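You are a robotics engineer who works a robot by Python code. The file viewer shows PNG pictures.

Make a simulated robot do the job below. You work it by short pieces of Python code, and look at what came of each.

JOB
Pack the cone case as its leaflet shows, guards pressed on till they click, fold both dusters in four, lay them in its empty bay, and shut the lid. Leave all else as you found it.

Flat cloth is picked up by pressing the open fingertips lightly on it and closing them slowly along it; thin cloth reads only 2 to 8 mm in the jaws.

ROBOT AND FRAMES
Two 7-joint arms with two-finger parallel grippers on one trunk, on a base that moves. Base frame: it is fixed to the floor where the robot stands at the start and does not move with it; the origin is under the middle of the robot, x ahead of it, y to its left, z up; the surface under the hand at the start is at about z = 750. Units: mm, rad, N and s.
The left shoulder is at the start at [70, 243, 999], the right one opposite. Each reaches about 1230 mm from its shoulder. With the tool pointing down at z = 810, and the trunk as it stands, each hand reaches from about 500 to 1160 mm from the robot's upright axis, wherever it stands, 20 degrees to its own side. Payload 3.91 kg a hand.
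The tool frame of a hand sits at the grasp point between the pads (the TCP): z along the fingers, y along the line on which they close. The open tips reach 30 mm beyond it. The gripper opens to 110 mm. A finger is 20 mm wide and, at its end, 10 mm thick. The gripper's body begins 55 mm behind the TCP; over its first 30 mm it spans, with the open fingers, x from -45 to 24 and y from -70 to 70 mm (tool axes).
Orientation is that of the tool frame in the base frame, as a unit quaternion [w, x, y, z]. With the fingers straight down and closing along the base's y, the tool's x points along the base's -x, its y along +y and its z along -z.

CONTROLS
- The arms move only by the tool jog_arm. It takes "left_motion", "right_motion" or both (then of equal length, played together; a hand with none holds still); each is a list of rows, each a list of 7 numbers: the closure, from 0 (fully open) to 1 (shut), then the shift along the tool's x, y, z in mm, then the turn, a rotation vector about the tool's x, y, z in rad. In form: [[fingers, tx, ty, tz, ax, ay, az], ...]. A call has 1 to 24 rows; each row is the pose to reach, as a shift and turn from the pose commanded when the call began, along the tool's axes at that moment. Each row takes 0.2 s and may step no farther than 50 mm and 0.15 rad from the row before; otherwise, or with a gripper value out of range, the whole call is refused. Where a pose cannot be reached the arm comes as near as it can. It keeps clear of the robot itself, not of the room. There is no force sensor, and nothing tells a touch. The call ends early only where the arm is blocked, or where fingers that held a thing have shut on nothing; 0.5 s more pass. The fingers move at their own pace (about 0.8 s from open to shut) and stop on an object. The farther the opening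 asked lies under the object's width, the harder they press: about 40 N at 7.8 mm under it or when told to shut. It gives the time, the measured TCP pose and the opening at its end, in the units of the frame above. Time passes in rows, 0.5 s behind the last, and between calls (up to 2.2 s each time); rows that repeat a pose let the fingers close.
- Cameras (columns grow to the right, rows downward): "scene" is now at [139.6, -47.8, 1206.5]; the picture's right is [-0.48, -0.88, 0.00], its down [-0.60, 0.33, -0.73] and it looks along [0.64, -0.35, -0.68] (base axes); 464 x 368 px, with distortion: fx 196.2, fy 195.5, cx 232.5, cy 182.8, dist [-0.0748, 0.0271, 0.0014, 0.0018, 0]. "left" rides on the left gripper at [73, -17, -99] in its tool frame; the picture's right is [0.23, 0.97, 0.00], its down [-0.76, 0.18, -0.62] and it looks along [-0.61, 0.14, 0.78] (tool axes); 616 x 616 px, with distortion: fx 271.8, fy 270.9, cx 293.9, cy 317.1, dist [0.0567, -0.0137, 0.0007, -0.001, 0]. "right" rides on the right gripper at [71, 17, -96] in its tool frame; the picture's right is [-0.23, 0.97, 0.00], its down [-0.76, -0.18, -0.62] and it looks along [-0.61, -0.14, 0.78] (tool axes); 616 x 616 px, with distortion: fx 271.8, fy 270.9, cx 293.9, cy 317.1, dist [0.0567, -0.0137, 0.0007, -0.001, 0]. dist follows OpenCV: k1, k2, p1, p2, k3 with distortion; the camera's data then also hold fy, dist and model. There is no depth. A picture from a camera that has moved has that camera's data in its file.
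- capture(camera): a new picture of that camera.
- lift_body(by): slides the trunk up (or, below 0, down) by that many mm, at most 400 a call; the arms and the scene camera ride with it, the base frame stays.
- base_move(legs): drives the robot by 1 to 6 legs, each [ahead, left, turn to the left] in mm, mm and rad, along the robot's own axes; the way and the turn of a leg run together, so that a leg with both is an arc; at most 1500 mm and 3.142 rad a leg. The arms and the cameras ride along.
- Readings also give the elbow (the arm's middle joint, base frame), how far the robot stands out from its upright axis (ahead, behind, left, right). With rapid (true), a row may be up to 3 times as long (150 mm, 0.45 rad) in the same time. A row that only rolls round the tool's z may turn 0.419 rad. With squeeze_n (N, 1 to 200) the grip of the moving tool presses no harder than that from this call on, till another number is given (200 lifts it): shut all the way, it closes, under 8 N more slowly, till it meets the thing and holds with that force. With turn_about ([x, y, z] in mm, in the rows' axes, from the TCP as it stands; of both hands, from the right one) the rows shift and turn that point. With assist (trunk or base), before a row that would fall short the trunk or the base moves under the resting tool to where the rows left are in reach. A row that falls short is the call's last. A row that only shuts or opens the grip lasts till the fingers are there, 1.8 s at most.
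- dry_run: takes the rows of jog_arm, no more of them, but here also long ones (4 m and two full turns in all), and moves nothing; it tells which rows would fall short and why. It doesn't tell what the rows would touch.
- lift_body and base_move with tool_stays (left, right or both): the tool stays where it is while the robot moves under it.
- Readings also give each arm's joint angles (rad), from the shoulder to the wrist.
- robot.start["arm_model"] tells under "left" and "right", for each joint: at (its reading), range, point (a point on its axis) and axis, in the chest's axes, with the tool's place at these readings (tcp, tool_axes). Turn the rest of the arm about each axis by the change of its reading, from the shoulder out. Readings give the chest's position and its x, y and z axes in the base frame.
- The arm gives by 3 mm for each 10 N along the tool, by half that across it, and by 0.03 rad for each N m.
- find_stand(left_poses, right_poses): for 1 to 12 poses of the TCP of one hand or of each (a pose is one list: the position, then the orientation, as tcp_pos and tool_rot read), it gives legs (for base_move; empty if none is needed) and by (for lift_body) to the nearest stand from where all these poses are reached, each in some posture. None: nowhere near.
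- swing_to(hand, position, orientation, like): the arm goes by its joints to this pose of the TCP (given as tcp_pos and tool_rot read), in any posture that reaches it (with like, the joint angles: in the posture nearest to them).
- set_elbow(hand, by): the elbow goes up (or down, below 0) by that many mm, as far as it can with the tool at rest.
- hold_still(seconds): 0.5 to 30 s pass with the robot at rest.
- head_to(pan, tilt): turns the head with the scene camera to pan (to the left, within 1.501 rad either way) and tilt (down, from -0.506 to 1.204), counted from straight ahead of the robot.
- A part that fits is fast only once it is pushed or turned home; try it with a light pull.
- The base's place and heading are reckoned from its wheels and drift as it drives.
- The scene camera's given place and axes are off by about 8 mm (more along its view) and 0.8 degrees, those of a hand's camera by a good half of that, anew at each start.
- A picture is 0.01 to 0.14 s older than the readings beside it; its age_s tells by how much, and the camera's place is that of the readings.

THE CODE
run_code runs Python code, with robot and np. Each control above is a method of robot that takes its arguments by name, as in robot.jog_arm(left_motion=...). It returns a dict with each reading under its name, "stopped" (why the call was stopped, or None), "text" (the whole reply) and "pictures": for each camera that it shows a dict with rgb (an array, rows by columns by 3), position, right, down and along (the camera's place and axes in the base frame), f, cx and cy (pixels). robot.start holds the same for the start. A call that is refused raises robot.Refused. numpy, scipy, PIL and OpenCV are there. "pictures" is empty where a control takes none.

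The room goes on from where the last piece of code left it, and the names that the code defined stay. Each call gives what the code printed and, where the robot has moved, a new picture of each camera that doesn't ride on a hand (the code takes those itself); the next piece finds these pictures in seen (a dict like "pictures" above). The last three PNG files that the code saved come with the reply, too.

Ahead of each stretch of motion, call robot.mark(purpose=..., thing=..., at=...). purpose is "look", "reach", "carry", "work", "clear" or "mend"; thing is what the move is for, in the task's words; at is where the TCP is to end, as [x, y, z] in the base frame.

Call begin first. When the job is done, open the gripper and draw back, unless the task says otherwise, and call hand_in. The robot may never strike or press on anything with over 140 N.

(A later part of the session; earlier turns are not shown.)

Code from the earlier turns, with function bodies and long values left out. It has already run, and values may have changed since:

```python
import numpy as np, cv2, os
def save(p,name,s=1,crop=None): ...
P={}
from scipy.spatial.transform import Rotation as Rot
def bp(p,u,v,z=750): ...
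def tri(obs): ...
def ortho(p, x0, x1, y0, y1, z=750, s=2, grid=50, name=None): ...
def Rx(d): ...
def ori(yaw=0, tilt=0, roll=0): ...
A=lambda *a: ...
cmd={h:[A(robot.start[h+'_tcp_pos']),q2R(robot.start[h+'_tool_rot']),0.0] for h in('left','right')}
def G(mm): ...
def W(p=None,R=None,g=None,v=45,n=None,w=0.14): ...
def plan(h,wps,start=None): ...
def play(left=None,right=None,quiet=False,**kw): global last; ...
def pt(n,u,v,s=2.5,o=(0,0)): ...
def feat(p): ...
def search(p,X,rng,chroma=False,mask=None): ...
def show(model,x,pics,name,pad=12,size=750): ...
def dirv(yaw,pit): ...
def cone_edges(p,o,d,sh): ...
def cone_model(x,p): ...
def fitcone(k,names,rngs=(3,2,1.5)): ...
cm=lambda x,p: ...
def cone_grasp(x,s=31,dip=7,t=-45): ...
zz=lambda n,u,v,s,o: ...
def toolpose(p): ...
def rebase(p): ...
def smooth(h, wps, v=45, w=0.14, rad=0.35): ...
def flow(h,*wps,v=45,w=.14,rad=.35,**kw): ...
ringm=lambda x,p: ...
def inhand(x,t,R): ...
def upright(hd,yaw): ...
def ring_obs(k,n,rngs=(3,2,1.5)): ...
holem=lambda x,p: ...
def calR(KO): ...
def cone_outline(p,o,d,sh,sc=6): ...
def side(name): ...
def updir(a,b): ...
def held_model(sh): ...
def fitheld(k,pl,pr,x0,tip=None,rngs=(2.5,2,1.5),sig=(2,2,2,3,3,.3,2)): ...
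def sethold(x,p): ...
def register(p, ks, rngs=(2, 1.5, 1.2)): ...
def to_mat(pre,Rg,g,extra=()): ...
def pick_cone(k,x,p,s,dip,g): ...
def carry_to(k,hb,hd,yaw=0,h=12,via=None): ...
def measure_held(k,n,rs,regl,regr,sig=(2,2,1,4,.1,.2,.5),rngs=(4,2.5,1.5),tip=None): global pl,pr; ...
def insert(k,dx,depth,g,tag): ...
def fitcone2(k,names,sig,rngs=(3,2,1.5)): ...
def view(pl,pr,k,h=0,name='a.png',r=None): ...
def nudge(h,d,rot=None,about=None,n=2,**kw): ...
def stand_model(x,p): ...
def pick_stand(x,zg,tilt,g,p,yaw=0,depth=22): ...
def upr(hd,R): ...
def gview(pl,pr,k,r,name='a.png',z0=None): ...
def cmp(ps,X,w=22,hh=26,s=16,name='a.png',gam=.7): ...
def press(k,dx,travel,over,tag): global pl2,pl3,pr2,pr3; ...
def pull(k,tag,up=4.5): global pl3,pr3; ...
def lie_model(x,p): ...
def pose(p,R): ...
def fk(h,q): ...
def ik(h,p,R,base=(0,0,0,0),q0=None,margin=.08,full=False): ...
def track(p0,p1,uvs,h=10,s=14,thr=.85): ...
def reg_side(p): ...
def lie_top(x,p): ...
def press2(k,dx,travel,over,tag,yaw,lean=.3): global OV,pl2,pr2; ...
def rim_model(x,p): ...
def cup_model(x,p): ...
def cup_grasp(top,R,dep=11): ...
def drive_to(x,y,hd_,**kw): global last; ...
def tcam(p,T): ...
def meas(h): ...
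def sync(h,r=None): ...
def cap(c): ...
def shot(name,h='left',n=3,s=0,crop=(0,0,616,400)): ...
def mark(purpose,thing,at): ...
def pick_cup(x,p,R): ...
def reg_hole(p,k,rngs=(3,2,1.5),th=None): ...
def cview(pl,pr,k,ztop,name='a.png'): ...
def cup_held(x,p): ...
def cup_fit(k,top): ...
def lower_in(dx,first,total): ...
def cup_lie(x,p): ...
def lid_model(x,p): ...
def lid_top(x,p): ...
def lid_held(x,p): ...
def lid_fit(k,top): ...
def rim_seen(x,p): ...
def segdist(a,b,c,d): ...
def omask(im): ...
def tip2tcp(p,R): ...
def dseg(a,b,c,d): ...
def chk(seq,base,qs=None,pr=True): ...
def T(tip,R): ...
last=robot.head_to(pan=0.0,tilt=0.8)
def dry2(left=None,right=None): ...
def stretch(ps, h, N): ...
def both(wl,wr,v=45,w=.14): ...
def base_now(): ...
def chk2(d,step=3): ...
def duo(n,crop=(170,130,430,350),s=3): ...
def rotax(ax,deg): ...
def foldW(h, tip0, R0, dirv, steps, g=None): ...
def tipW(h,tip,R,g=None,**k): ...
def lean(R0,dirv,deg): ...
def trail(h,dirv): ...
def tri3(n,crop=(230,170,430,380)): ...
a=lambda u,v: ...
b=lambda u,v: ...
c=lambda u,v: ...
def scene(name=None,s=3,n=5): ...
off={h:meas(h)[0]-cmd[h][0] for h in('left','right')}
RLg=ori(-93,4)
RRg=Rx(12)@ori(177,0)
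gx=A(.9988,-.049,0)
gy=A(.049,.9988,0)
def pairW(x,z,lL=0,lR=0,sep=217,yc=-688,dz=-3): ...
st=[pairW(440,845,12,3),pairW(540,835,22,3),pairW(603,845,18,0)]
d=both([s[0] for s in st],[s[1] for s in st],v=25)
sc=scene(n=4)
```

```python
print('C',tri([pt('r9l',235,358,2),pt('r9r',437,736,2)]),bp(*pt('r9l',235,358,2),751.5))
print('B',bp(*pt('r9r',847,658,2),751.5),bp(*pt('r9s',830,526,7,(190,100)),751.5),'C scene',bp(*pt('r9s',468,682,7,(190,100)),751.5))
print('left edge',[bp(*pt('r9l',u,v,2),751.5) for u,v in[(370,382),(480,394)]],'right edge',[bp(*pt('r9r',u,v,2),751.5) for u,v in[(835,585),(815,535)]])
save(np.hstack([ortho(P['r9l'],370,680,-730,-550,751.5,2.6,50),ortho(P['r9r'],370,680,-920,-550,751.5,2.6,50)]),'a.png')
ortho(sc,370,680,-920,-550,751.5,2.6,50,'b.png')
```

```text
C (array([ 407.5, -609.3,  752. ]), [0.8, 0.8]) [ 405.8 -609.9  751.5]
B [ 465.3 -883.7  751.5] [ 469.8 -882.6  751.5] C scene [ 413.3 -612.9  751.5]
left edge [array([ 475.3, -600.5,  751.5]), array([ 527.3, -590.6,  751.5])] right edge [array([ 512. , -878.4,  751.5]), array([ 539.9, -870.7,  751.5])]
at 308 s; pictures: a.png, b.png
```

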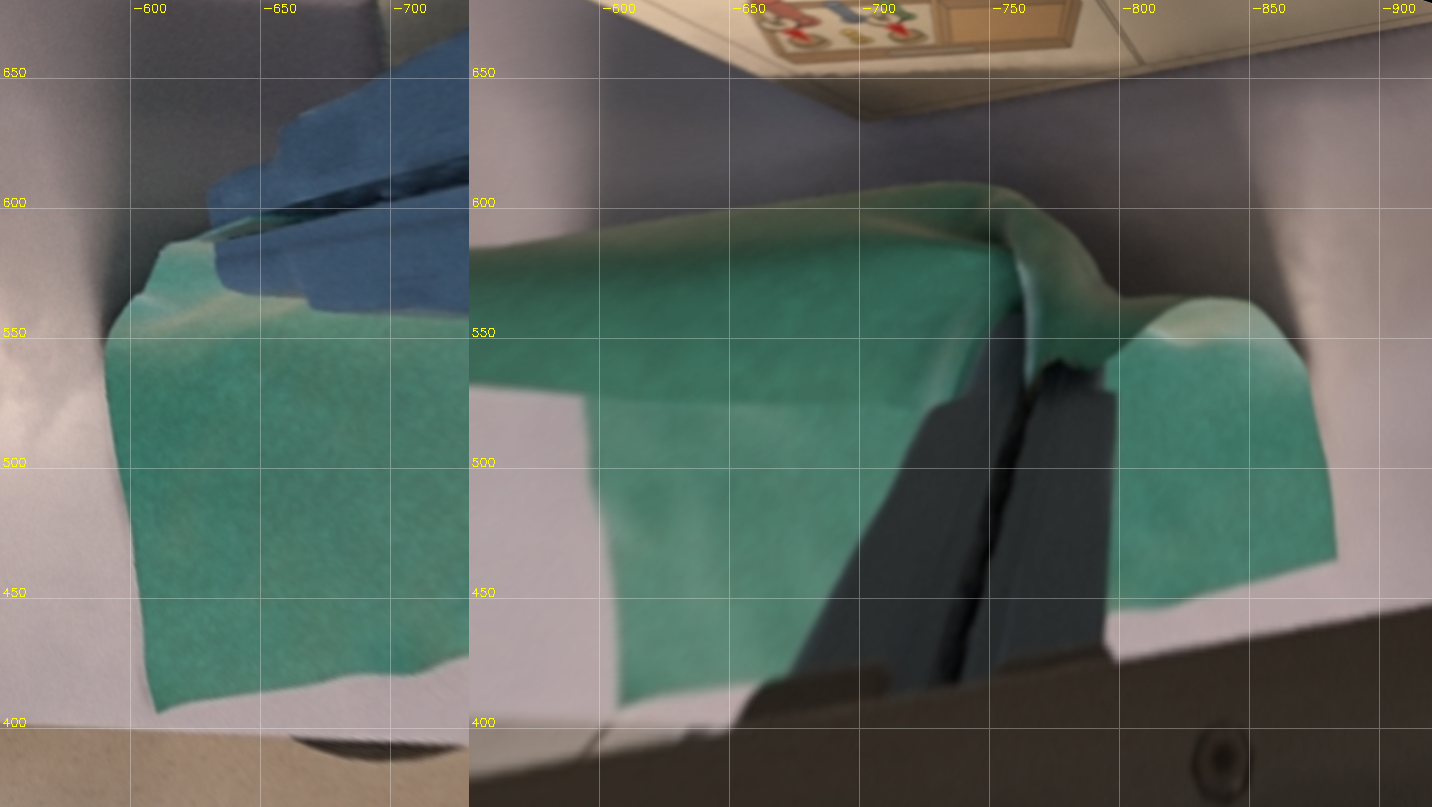

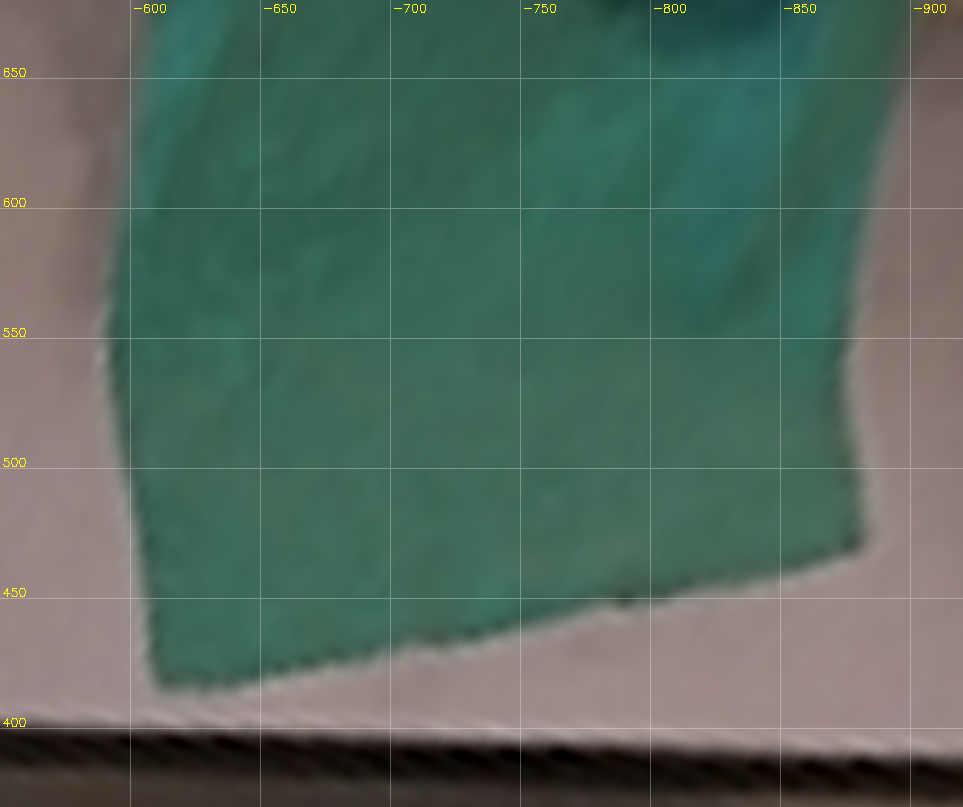

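```python
ux=A(.978,.209,0);uy=A(-.209,.978,0)
def pair2(tl,ang,sep,zr,lL,yawR):
    a=np.radians(ang);u=A(np.cos(a),np.sin(a),0);v=A(-np.sin(a),np.cos(a),0);tl=A(tl);tr=tl-v*sep;tr[2]=zr
    return tipW('left',tl,lean(ori(-90+ang,4),u,lL)),tipW('right',tr,lean(ori(yawR,0),-v,12))
st=[pair2((568,-588,860),4,218,858,2,180),pair2((520,-598,860),9,219,856,-14,183),pair2((470,-609,833),11,220,826,-30,185),pair2((441,-615,795),11.3,221,788,-41,186),pair2((432,-617,767),11.3,221,760,-45,186)]
d=both([s[0] for s in st],[s[1] for s in st],v=26,w=.12);dry2(**d);chk2(d,4)
```

```text
12 every row is in reach
3 | l e0 j4 1.70 j5 1.86 j6 -0.91 j7 0.06 elb [461, -162, 1346] obs 221 | r e0 j4 1.58 j5 1.58 j6 -1.53 j7 -2.73 elb [93, -1051, 1062] obs 197 | arms 255
7 | l e0 j4 1.92 j5 1.28 j6 -1.06 j7 0.80 elb [439, -251, 1364] obs 293 | r e0 j4 1.67 j5 1.56 j6 -1.48 j7 -2.77 elb [49, -1071, 1050] obs 217 | arms 256
11 | l e0 j4 1.94 j5 1.04 j6 -1.29 j7 1.12 elb [419, -355, 1312] obs 310 | r e0 j4 1.70 j5 1.53 j6 -1.41 j7 -2.79 elb [28, -1077, 1035] obs 223 | arms 267
at 308 s; pictures: scene
```

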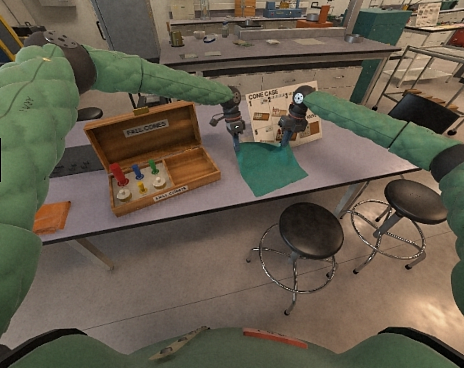

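```python
mark('work','green duster',d['left'][-1][0])
play(**d);print(last['right_joint angles'],last['left_elbow'])
pl=shot('t1l',n=2,s=2);pr=shot('t1r','right',n=2,s=2);sc=scene(n=4);P['t1s']=sc;save(sc,'s.png',7,(190,100,340,240))
```

```text
left tcp [ 410.4 -619.2  788. ] err [0.7 0.3 0.7] rot err(deg) [-0.1  0.1  0.1] gap 1.8 t 311.0
right tcp [ 475.8 -839.5  789.4] err [-0.   1.   0.5] rot err(deg) [-0.2  0.2 -0.2] gap 1.9 t 311.0
[1.187, 0.934, -1.382, 1.719, 1.52, -1.421, -2.766] [457.0, -297.0, 1263.0]
at 311 s; pictures: scene, t1l.png, t1r.png, s.png
```

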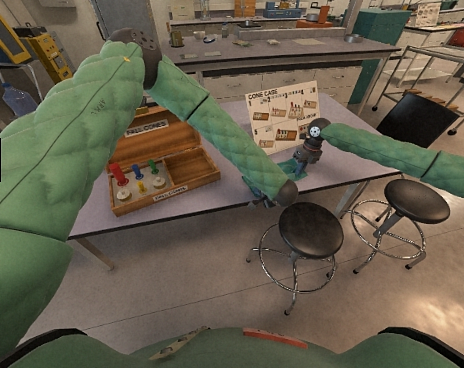

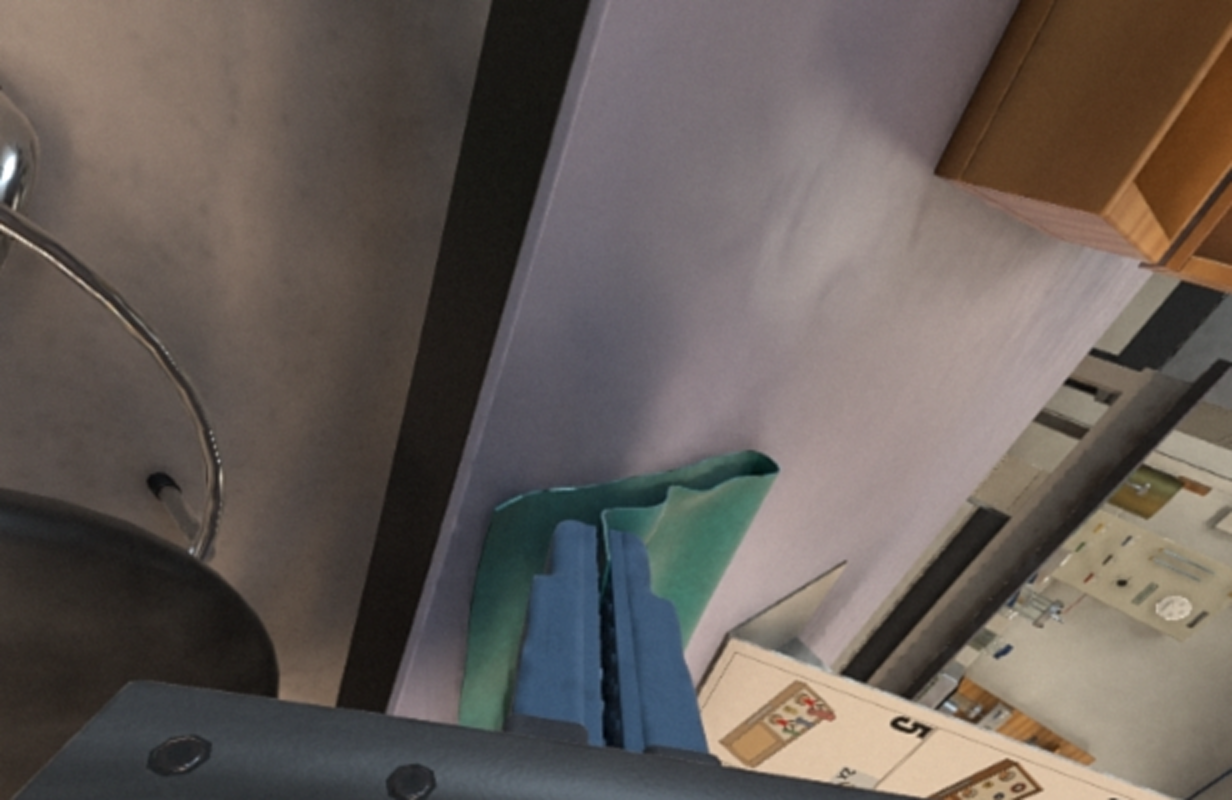

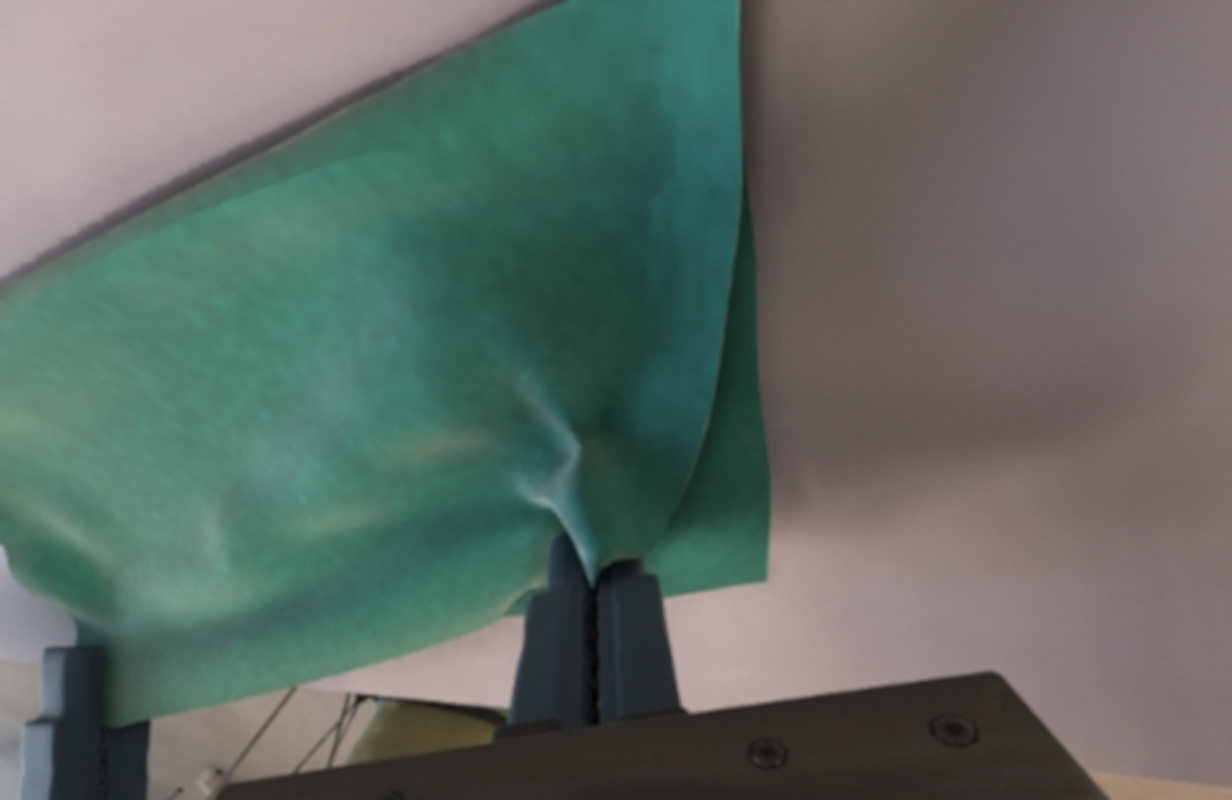

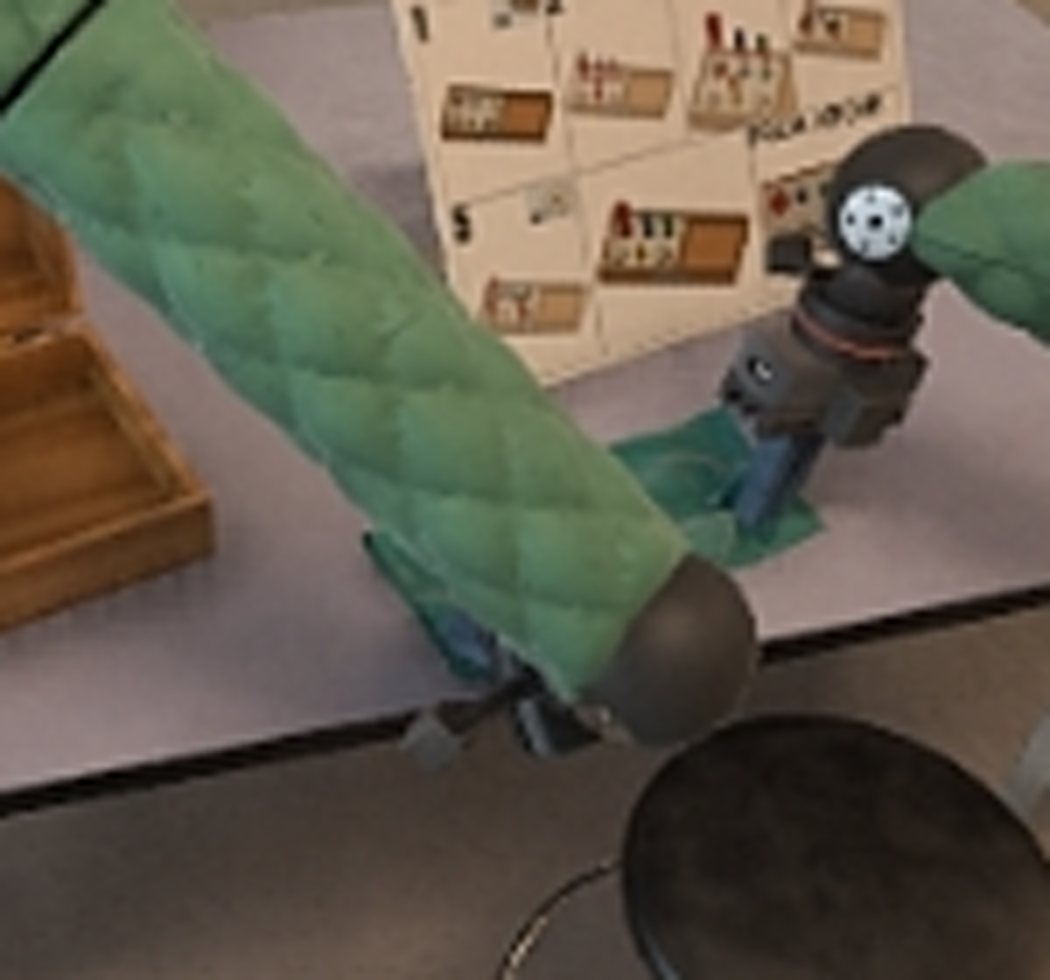

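```python
mark('clear','green duster',cmd['right'][0]+A(0,-30,40))
p1=cmd['left'][0]+19*trail('left',-ux)
L=plan('left',[W(p1,g=G(40),n=2),W(p1-24*cmd['left'][1][:,2]-12*ux,n=2)])
p2=cmd['right'][0]-23*uy+A(0,0,6)
R_=plan('right',[W(p2,g=G(48),n=2),W(p2-8*uy+A(0,0,32),n=2)])
play(left=L,right=R_)
pl=shot('t2l',n=2,s=2);pr=shot('t2r','right',n=2,s=2)
```

```text
left tcp [ 395.4 -620.6  818.3] err [1.2 0.5 0.7] rot err(deg) [-0.1  0.1  0.1] gap 39.8 t 312.3
right tcp [ 483.4 -869.8  827. ] err [1.  1.1 0.1] rot err(deg) [ 0.1  0.  -0.1] gap 48.1 t 312.3
at 312 s; pictures: scene, t2l.png, t2r.png
```

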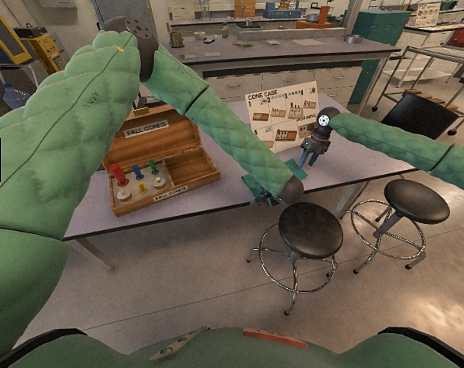

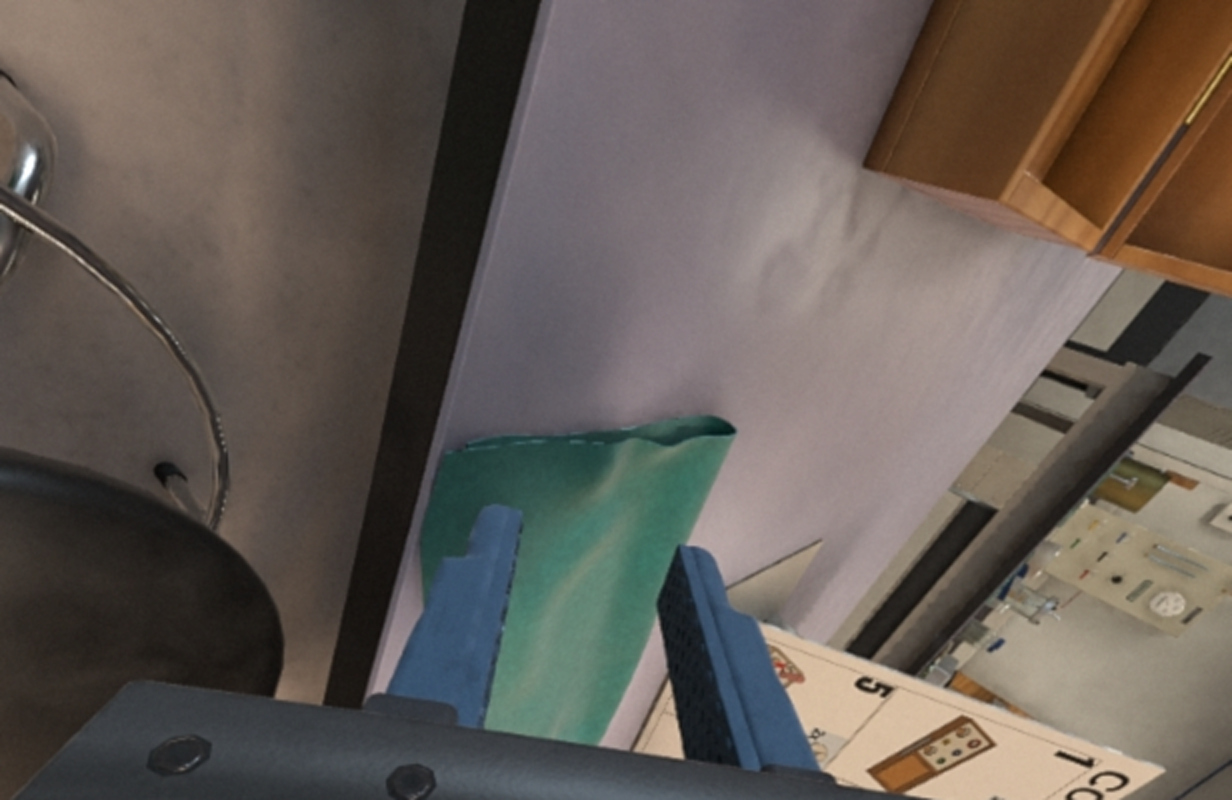

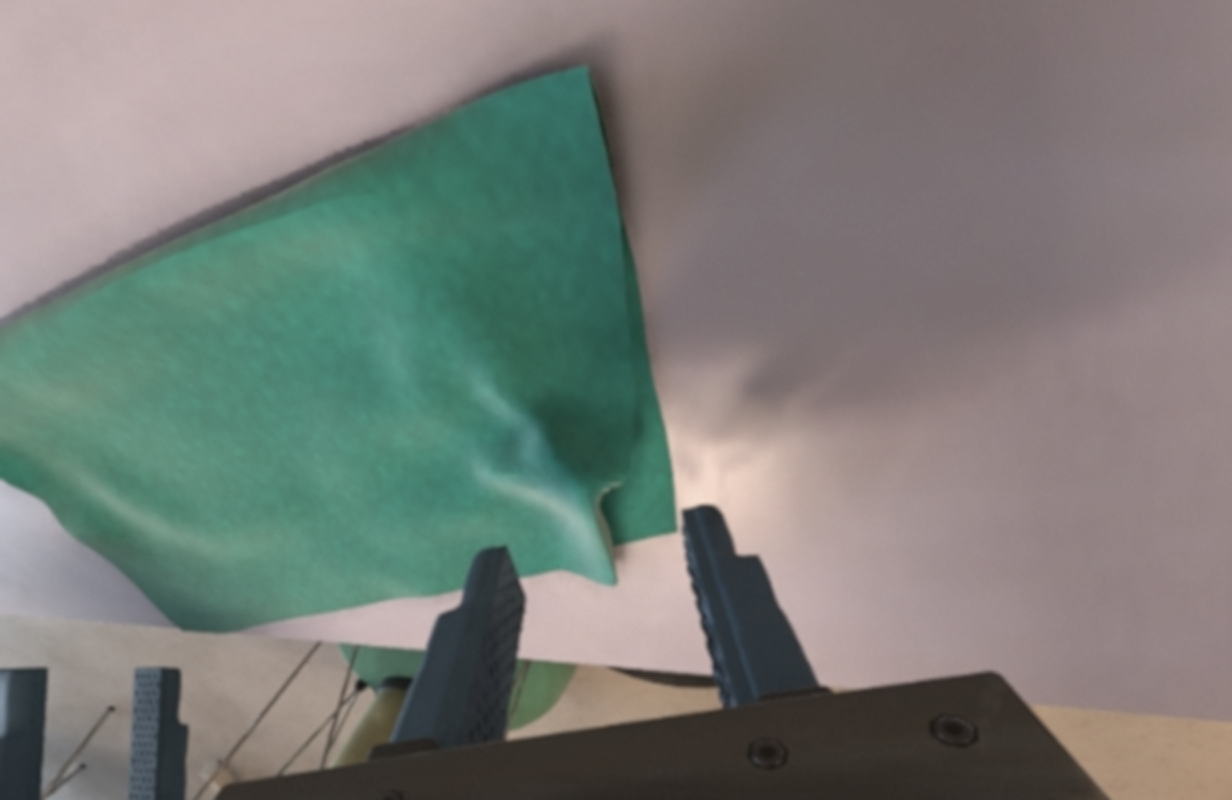

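```python
Bc=A(466,-883.5,0)
RFg=ori(189,7);RNg=ori(11,7)
hN=Bc+19*ux+21*uy;hF=Bc+120*ux+21*uy
d=both([W((400,-660,880),lean(ori(-55,6),-ux,22)),W((450,-820,880),ori(-5,7),G(48)),tipW('left',hN+A(0,0,800),RNg)],
       [W((500,-875,850),lean(ori(186,3),-uy,8)),W((570,-850,850),RFg,G(48)),tipW('right',hF+A(0,0,800),RFg)])
dry2(**d);chk2(d,3)
eN=hN+235*uy;eF=hF+235*uy
chk([('end',dict(left=T(eN+A(0,0,768),lean(RNg,uy,42)),right=T(eF+A(0,0,768),lean(RFg,uy,33))))],base_now())
```

```text
14 left hand would fall short: row 12, 13 (row 12: the arm would meet the other arm; short by 4.0 mm and 0.017 rad; the last pose is in reach with the trunk moved by -300.0 mm; with assist the robot looks for a place from which the rows are in reach)
2 | l e0 j4 1.94 j5 1.14 j6 -1.39 j7 1.10 elb [467, -256, 1269] obs 337 | r e0 j4 1.64 j5 1.55 j6 -1.52 j7 -2.83 elb [40, -1078, 1061] obs 227 | arms 280
5 | l e0 j4 1.81 j5 1.30 j6 -1.36 j7 1.25 elb [473, -251, 1240] obs 324 | r e0 j4 1.58 j5 1.50 j6 -1.58 j7 -2.83 elb [75, -1062, 1065] obs 203 | arms 235
8 | l e0 j4 1.59 j5 1.43 j6 -1.38 j7 1.46 elb [466, -290, 1199] obs 304 | r e0 j4 1.51 j5 1.46 j6 -1.62 j7 -2.84 elb [111, -1041, 1068] obs 175 | arms 162
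11 | l e0 j4 1.34 j5 1.50 j6 -1.37 j7 1.68 elb [448, -340, 1161] obs 279 | r e0 j4 1.46 j5 1.43 j6 -1.62 j7 -2.85 elb [134, -1025, 1065] obs 152 | arms 82
13 | l e0 j4 1.18 j5 1.50 j6 -1.36 j7 1.82 elb [429, -378, 1132] obs 250 | r e0 j4 1.44 j5 1.42 j6 -1.61 j7 -2.85 elb [141, -1019, 1061] obs 140 | arms 41
end | l e0 j4 2.04 j5 0.65 j6 -0.92 j7 2.20 elb [443, 2, 975] obs 260 | r e0 j4 1.69 j5 1.05 j6 -1.91 j7 -2.24 elb [257, -895, 1045] obs 214 | arms 130
at 312 s; pictures: scene
```

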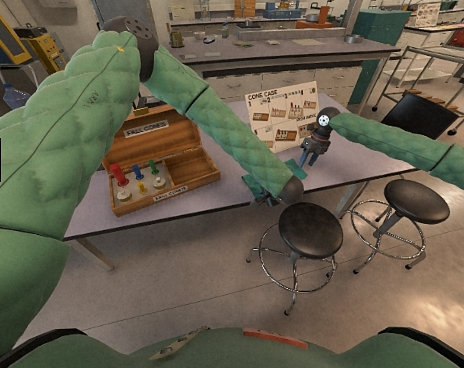

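```python
RFg=ori(-168,7);RNg=ori(12,7)
R0=RNg@Rot.from_euler('z',-172,degrees=True).as_matrix();print(np.degrees(Rot.from_matrix(cmd['right'][1].T@R0).magnitude()))
pN=tip2tcp(hN+A(0,0,806),RNg)-off['right']
Rrows=plan('right',[W(pN,R0,G(48),n=2)])+[[pN,RNg@Rot.from_euler('z',-172*(1-k/10),degrees=True).as_matrix(),G(48)] for k in range(1,11)]
Lrows=smooth('left',[W((420,-630,870),lean(ori(-95,6),-ux,25)),W((560,-740,870),ori(-145,7),G(48)),tipW('left',hF+A(0,0,806),RFg)])
print(len(Lrows),len(Rrows))
d=dict(left=Lrows,right=Rrows);dry2(**d);chk2(d,3)
chk([('end',dict(left=T(eF+A(0,0,768),lean(RFg,uy,42)),right=T(eN+A(0,0,768),lean(RNg,uy,35))))],base_now())
```

```text
13.849804936676708
14 12
14 every row is in reach
2 | l e0 j4 1.96 j5 1.18 j6 -1.24 j7 0.59 elb [465, -233, 1297] obs 324 | r e0 j4 1.81 j5 1.32 j6 -1.41 j7 -2.37 elb [7, -1090, 1056] obs 252 | arms 251
5 | l e0 j4 1.78 j5 1.43 j6 -1.08 j7 -0.05 elb [475, -206, 1277] obs 267 | r e0 j4 1.81 j5 1.29 j6 -1.44 j7 -1.48 elb [5, -1087, 1039] obs 252 | arms 205
8 | l e0 j4 1.50 j5 1.69 j6 -1.14 j7 -0.75 elb [482, -221, 1216] obs 199 | r e0 j4 1.81 j5 1.26 j6 -1.48 j7 -0.59 elb [2, -1082, 1019] obs 252 | arms 169
11 | l e0 j4 1.12 j5 1.78 j6 -1.33 j7 -1.36 elb [463, -302, 1146] obs 155 | r e0 j4 1.81 j5 1.22 j6 -1.54 j7 0.29 elb [0, -1074, 991] obs 252 | arms 142
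13 | l e0 j4 0.87 j5 1.73 j6 -1.40 j7 -1.67 elb [430, -372, 1112] obs 144 | r e0 j4 1.81 j5 1.22 j6 -1.54 j7 0.29 elb [0, -1074, 991] obs 252 | arms 129
end | l e0 j4 1.80 j5 1.52 j6 -0.19 j7 -1.34 elb [486, -59, 1227] obs 224 | r e0 j4 2.06 j5 0.75 j6 -1.93 j7 0.92 elb [179, -968, 1003] obs 290 | arms 130
at 312 s; pictures: scene
```

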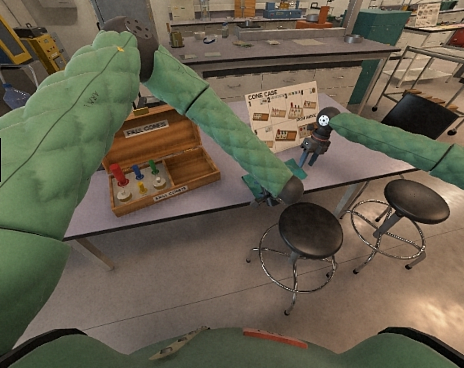

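```python
mark('reach','green duster',hN+A(0,0,782))
play(**d);print(last['right_joint angles'],last['right_elbow'])
pl=shot('t3l',n=3,s=2);pr=shot('t3r','right',n=3,s=2)
save(np.hstack([ortho(pl,390,640,-920,-660,753,2.9,25),ortho(pr,390,640,-920,-660,753,2.9,25)]),'a.png')
```

```text
left tcp [ 583. -836.  835.] err [1.6 1.6 0.1] rot err(deg) [0.  0.5 0.1] gap 48.8 t 315.6
right tcp [ 476.8 -859.3  835.6] err [0.8 1.1 0.3] rot err(deg) [ 0.1 -0.   0.1] gap 48.1 t 315.6
[1.098, 0.965, -1.199, 1.836, 1.26, -1.494, 0.332] [12.0, -1082.0, 1022.0]
at 316 s; pictures: scene, t3l.png, t3r.png, a.png
```

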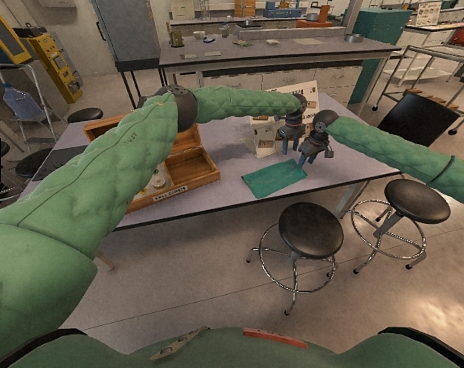

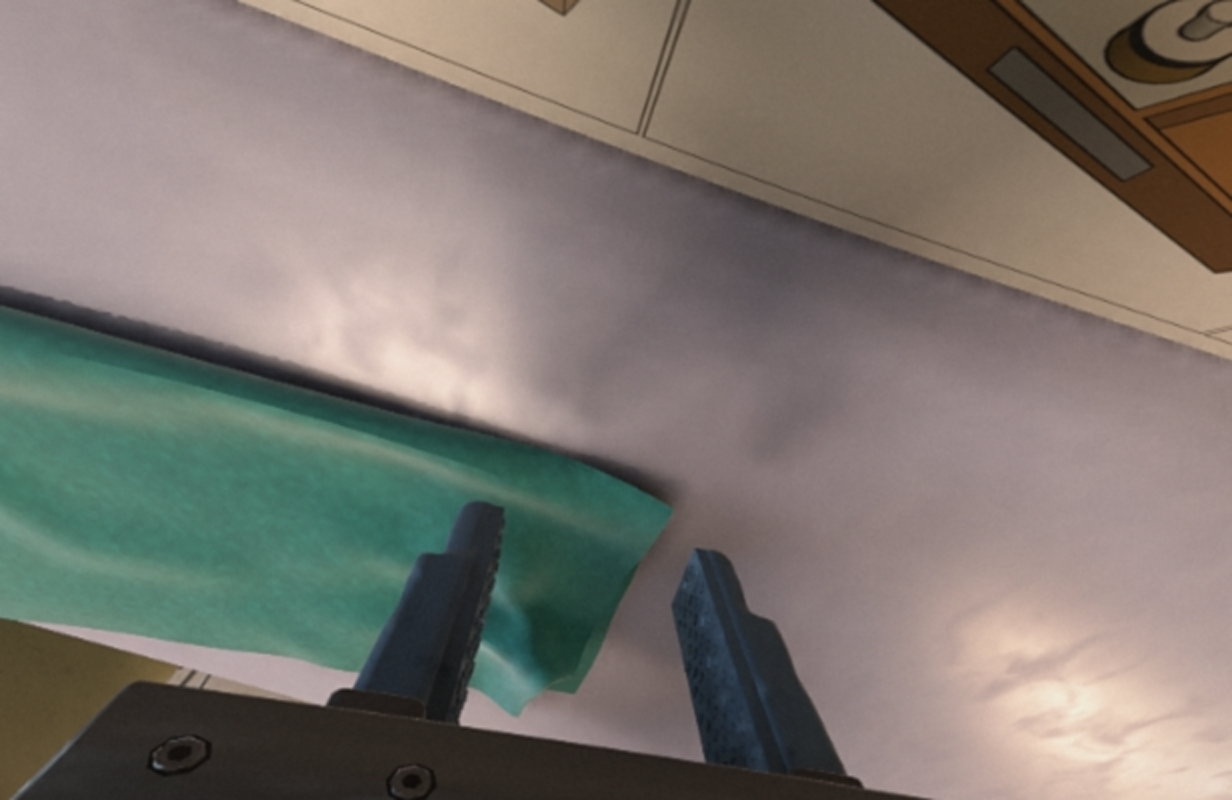

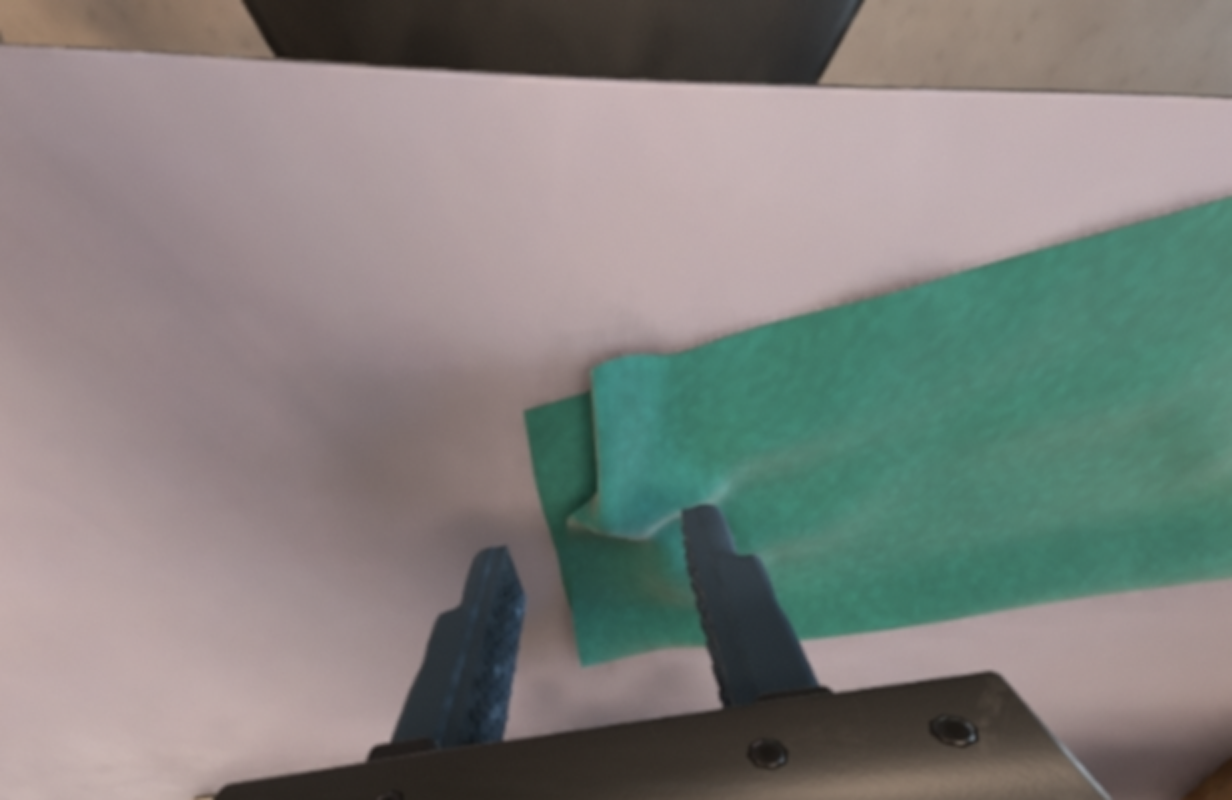

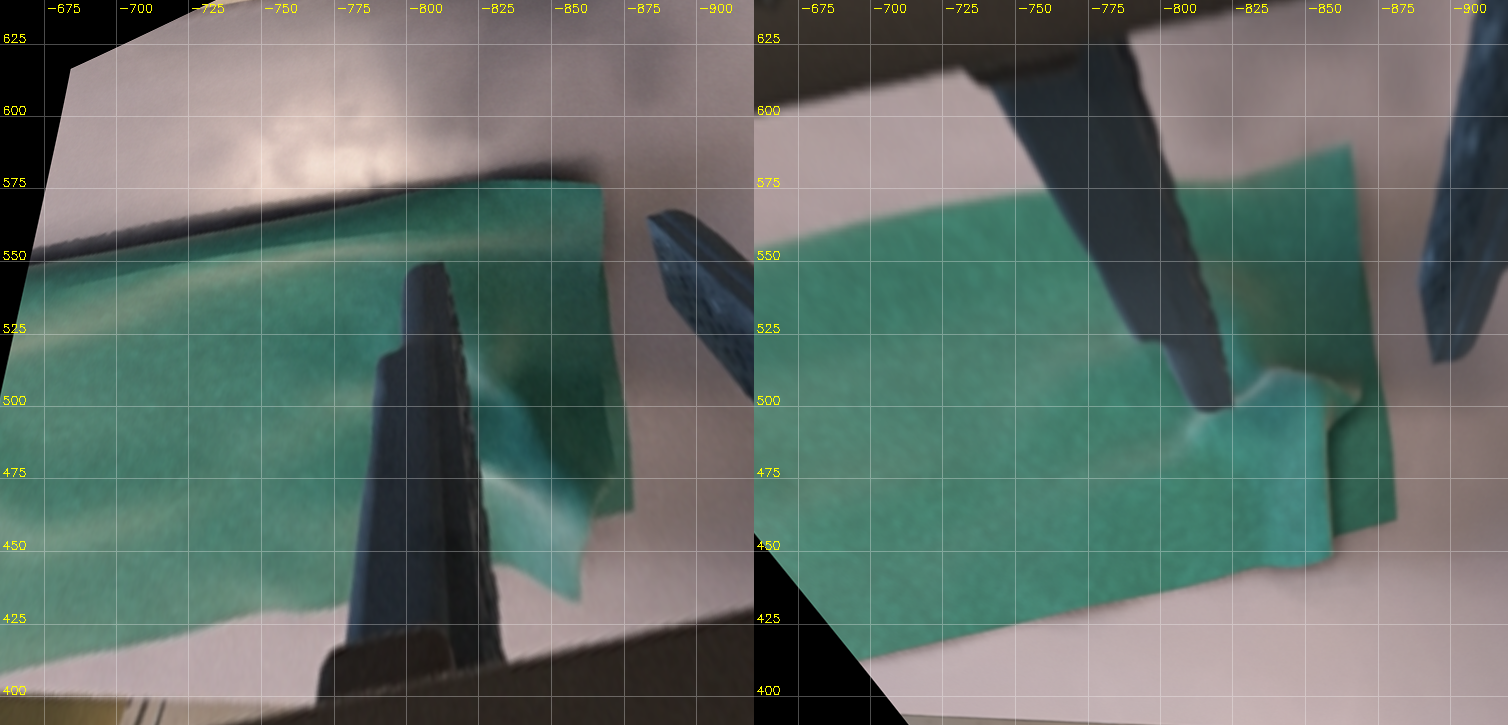

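```python
off={h:meas(h)[0]-cmd[h][0] for h in('left','right')}
RFg=ori(-170,9);RNg=ori(10,9);vy=A(-.174,.985,0)
RFp=lean(RFg,-vy,3);RNp=lean(RNg,-vy,3)
tF=A(565,-846,749.3);tN=A(470,-857,749.3)
d=dict(left=plan('left',[tipW('left',tF+A(0,0,12),RFp,G(50),n=2),tipW('left',tF,RFp,n=2)]),right=plan('right',[tipW('right',tN+A(0,0,12),RNp,G(50),n=2),tipW('right',tN,RNp,n=2)]))
dry2(**d);play(**d)
pl,pr=duo('t4')
```

```text
4 every row is in reach
left tcp [ 570.6 -847.2  782.8] err [2.3 1.1 4. ] rot err(deg) [-0.3  0.   0.2] gap 48.9 t 316.9
right tcp [ 465.4 -859.4  782.8] err [0.6 1.  4.2] rot err(deg) [-0.3 -0.2  0.2] gap 50.7 t 316.9
at 317 s; pictures: scene, t4.png
```

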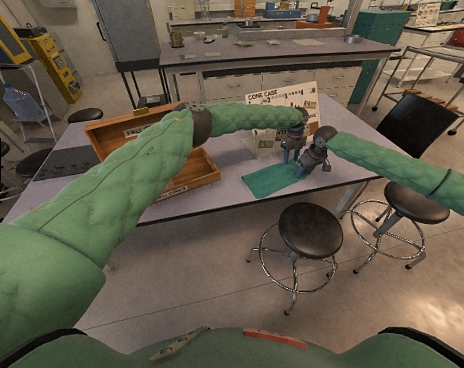

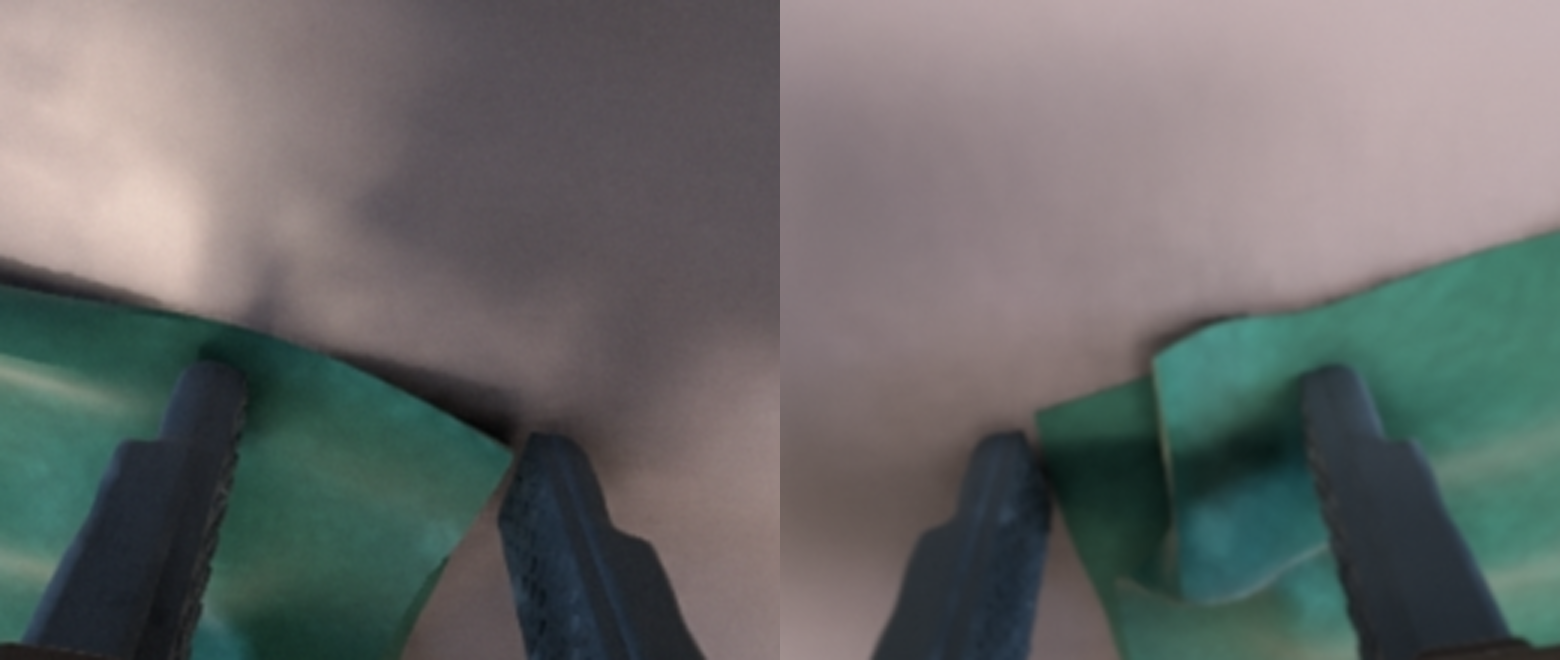

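```python
mark('work','green duster',tN+18*vy+A(0,0,33))
play(left=plan('left',[tipW('left',tF+18*vy,RFp,G(0),n=8)]),right=plan('right',[tipW('right',tN+18*vy,RNp,G(0),n=8)]))
pl,pr=duo('t5',(210,170,390,340),4.3)
```

```text
left tcp [ 566.5 -831.1  782.3] err [ 1.3 -0.5  3.5] rot err(deg) [-0.3 -0.2  0.1] gap 2.2 t 318.7
right tcp [ 462.6 -843.2  782.8] err [ 0.9 -0.5  4.2] rot err(deg) [-0.4 -0.1  0.2] gap 2.4 t 318.7
at 319 s; pictures: scene, t5.png
```

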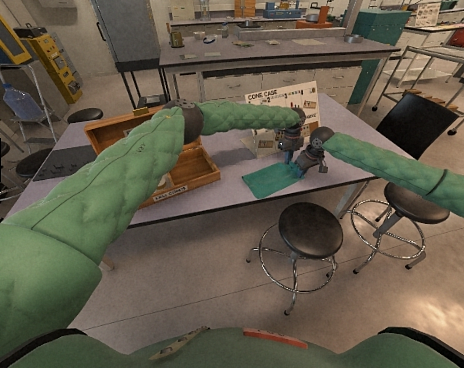

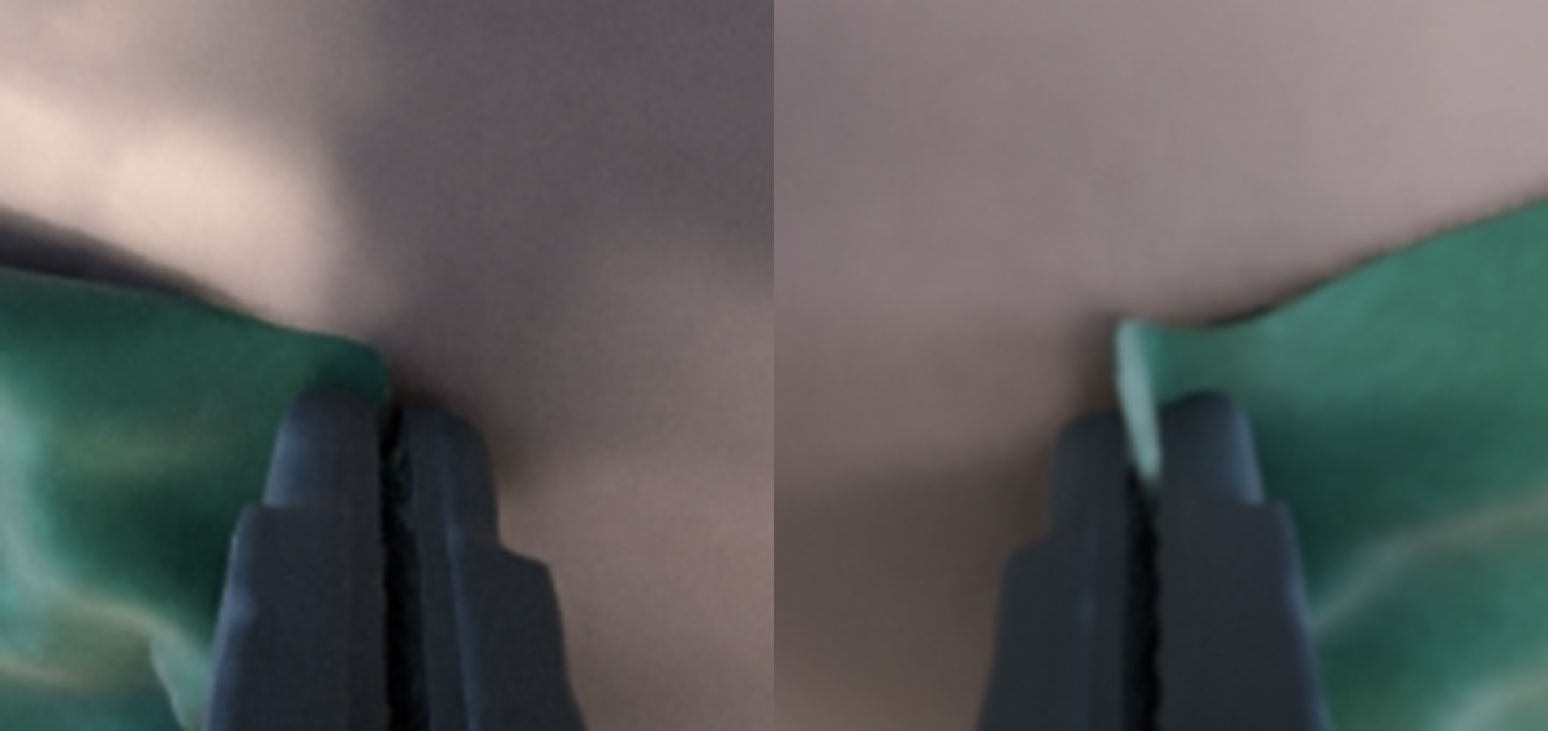

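```python
wl=[tipW('left',tF+20*vy+A(0,0,22),RFg),tipW('left',tF+42*vy+A(0,0,70),lean(RFg,vy,6))]
wr=[tipW('right',tN+20*vy+A(0,0,22),RNg),tipW('right',tN+42*vy+A(0,0,70),lean(RNg,vy,6))]
play(**both(wl,wr,v=22,w=.1))
pl=shot('t6l',s=2);pr=shot('t6r','right',s=2);sc=scene(n=8);P['t6s']=sc;save(sc,'s.png',8,(210,110,350,220))
```

```text
left tcp [ 561.6 -801.5  849.9] err [1.4 0.8 1.2] rot err(deg) [0.1 0.2 0.1] gap 2.2 t 320.2
right tcp [ 457.1 -813.8  848.8] err [0.4 0.8 0.3] rot err(deg) [-0.   0.1  0. ] gap 2.4 t 320.2
at 320 s; pictures: scene, t6l.png, t6r.png, s.png
```

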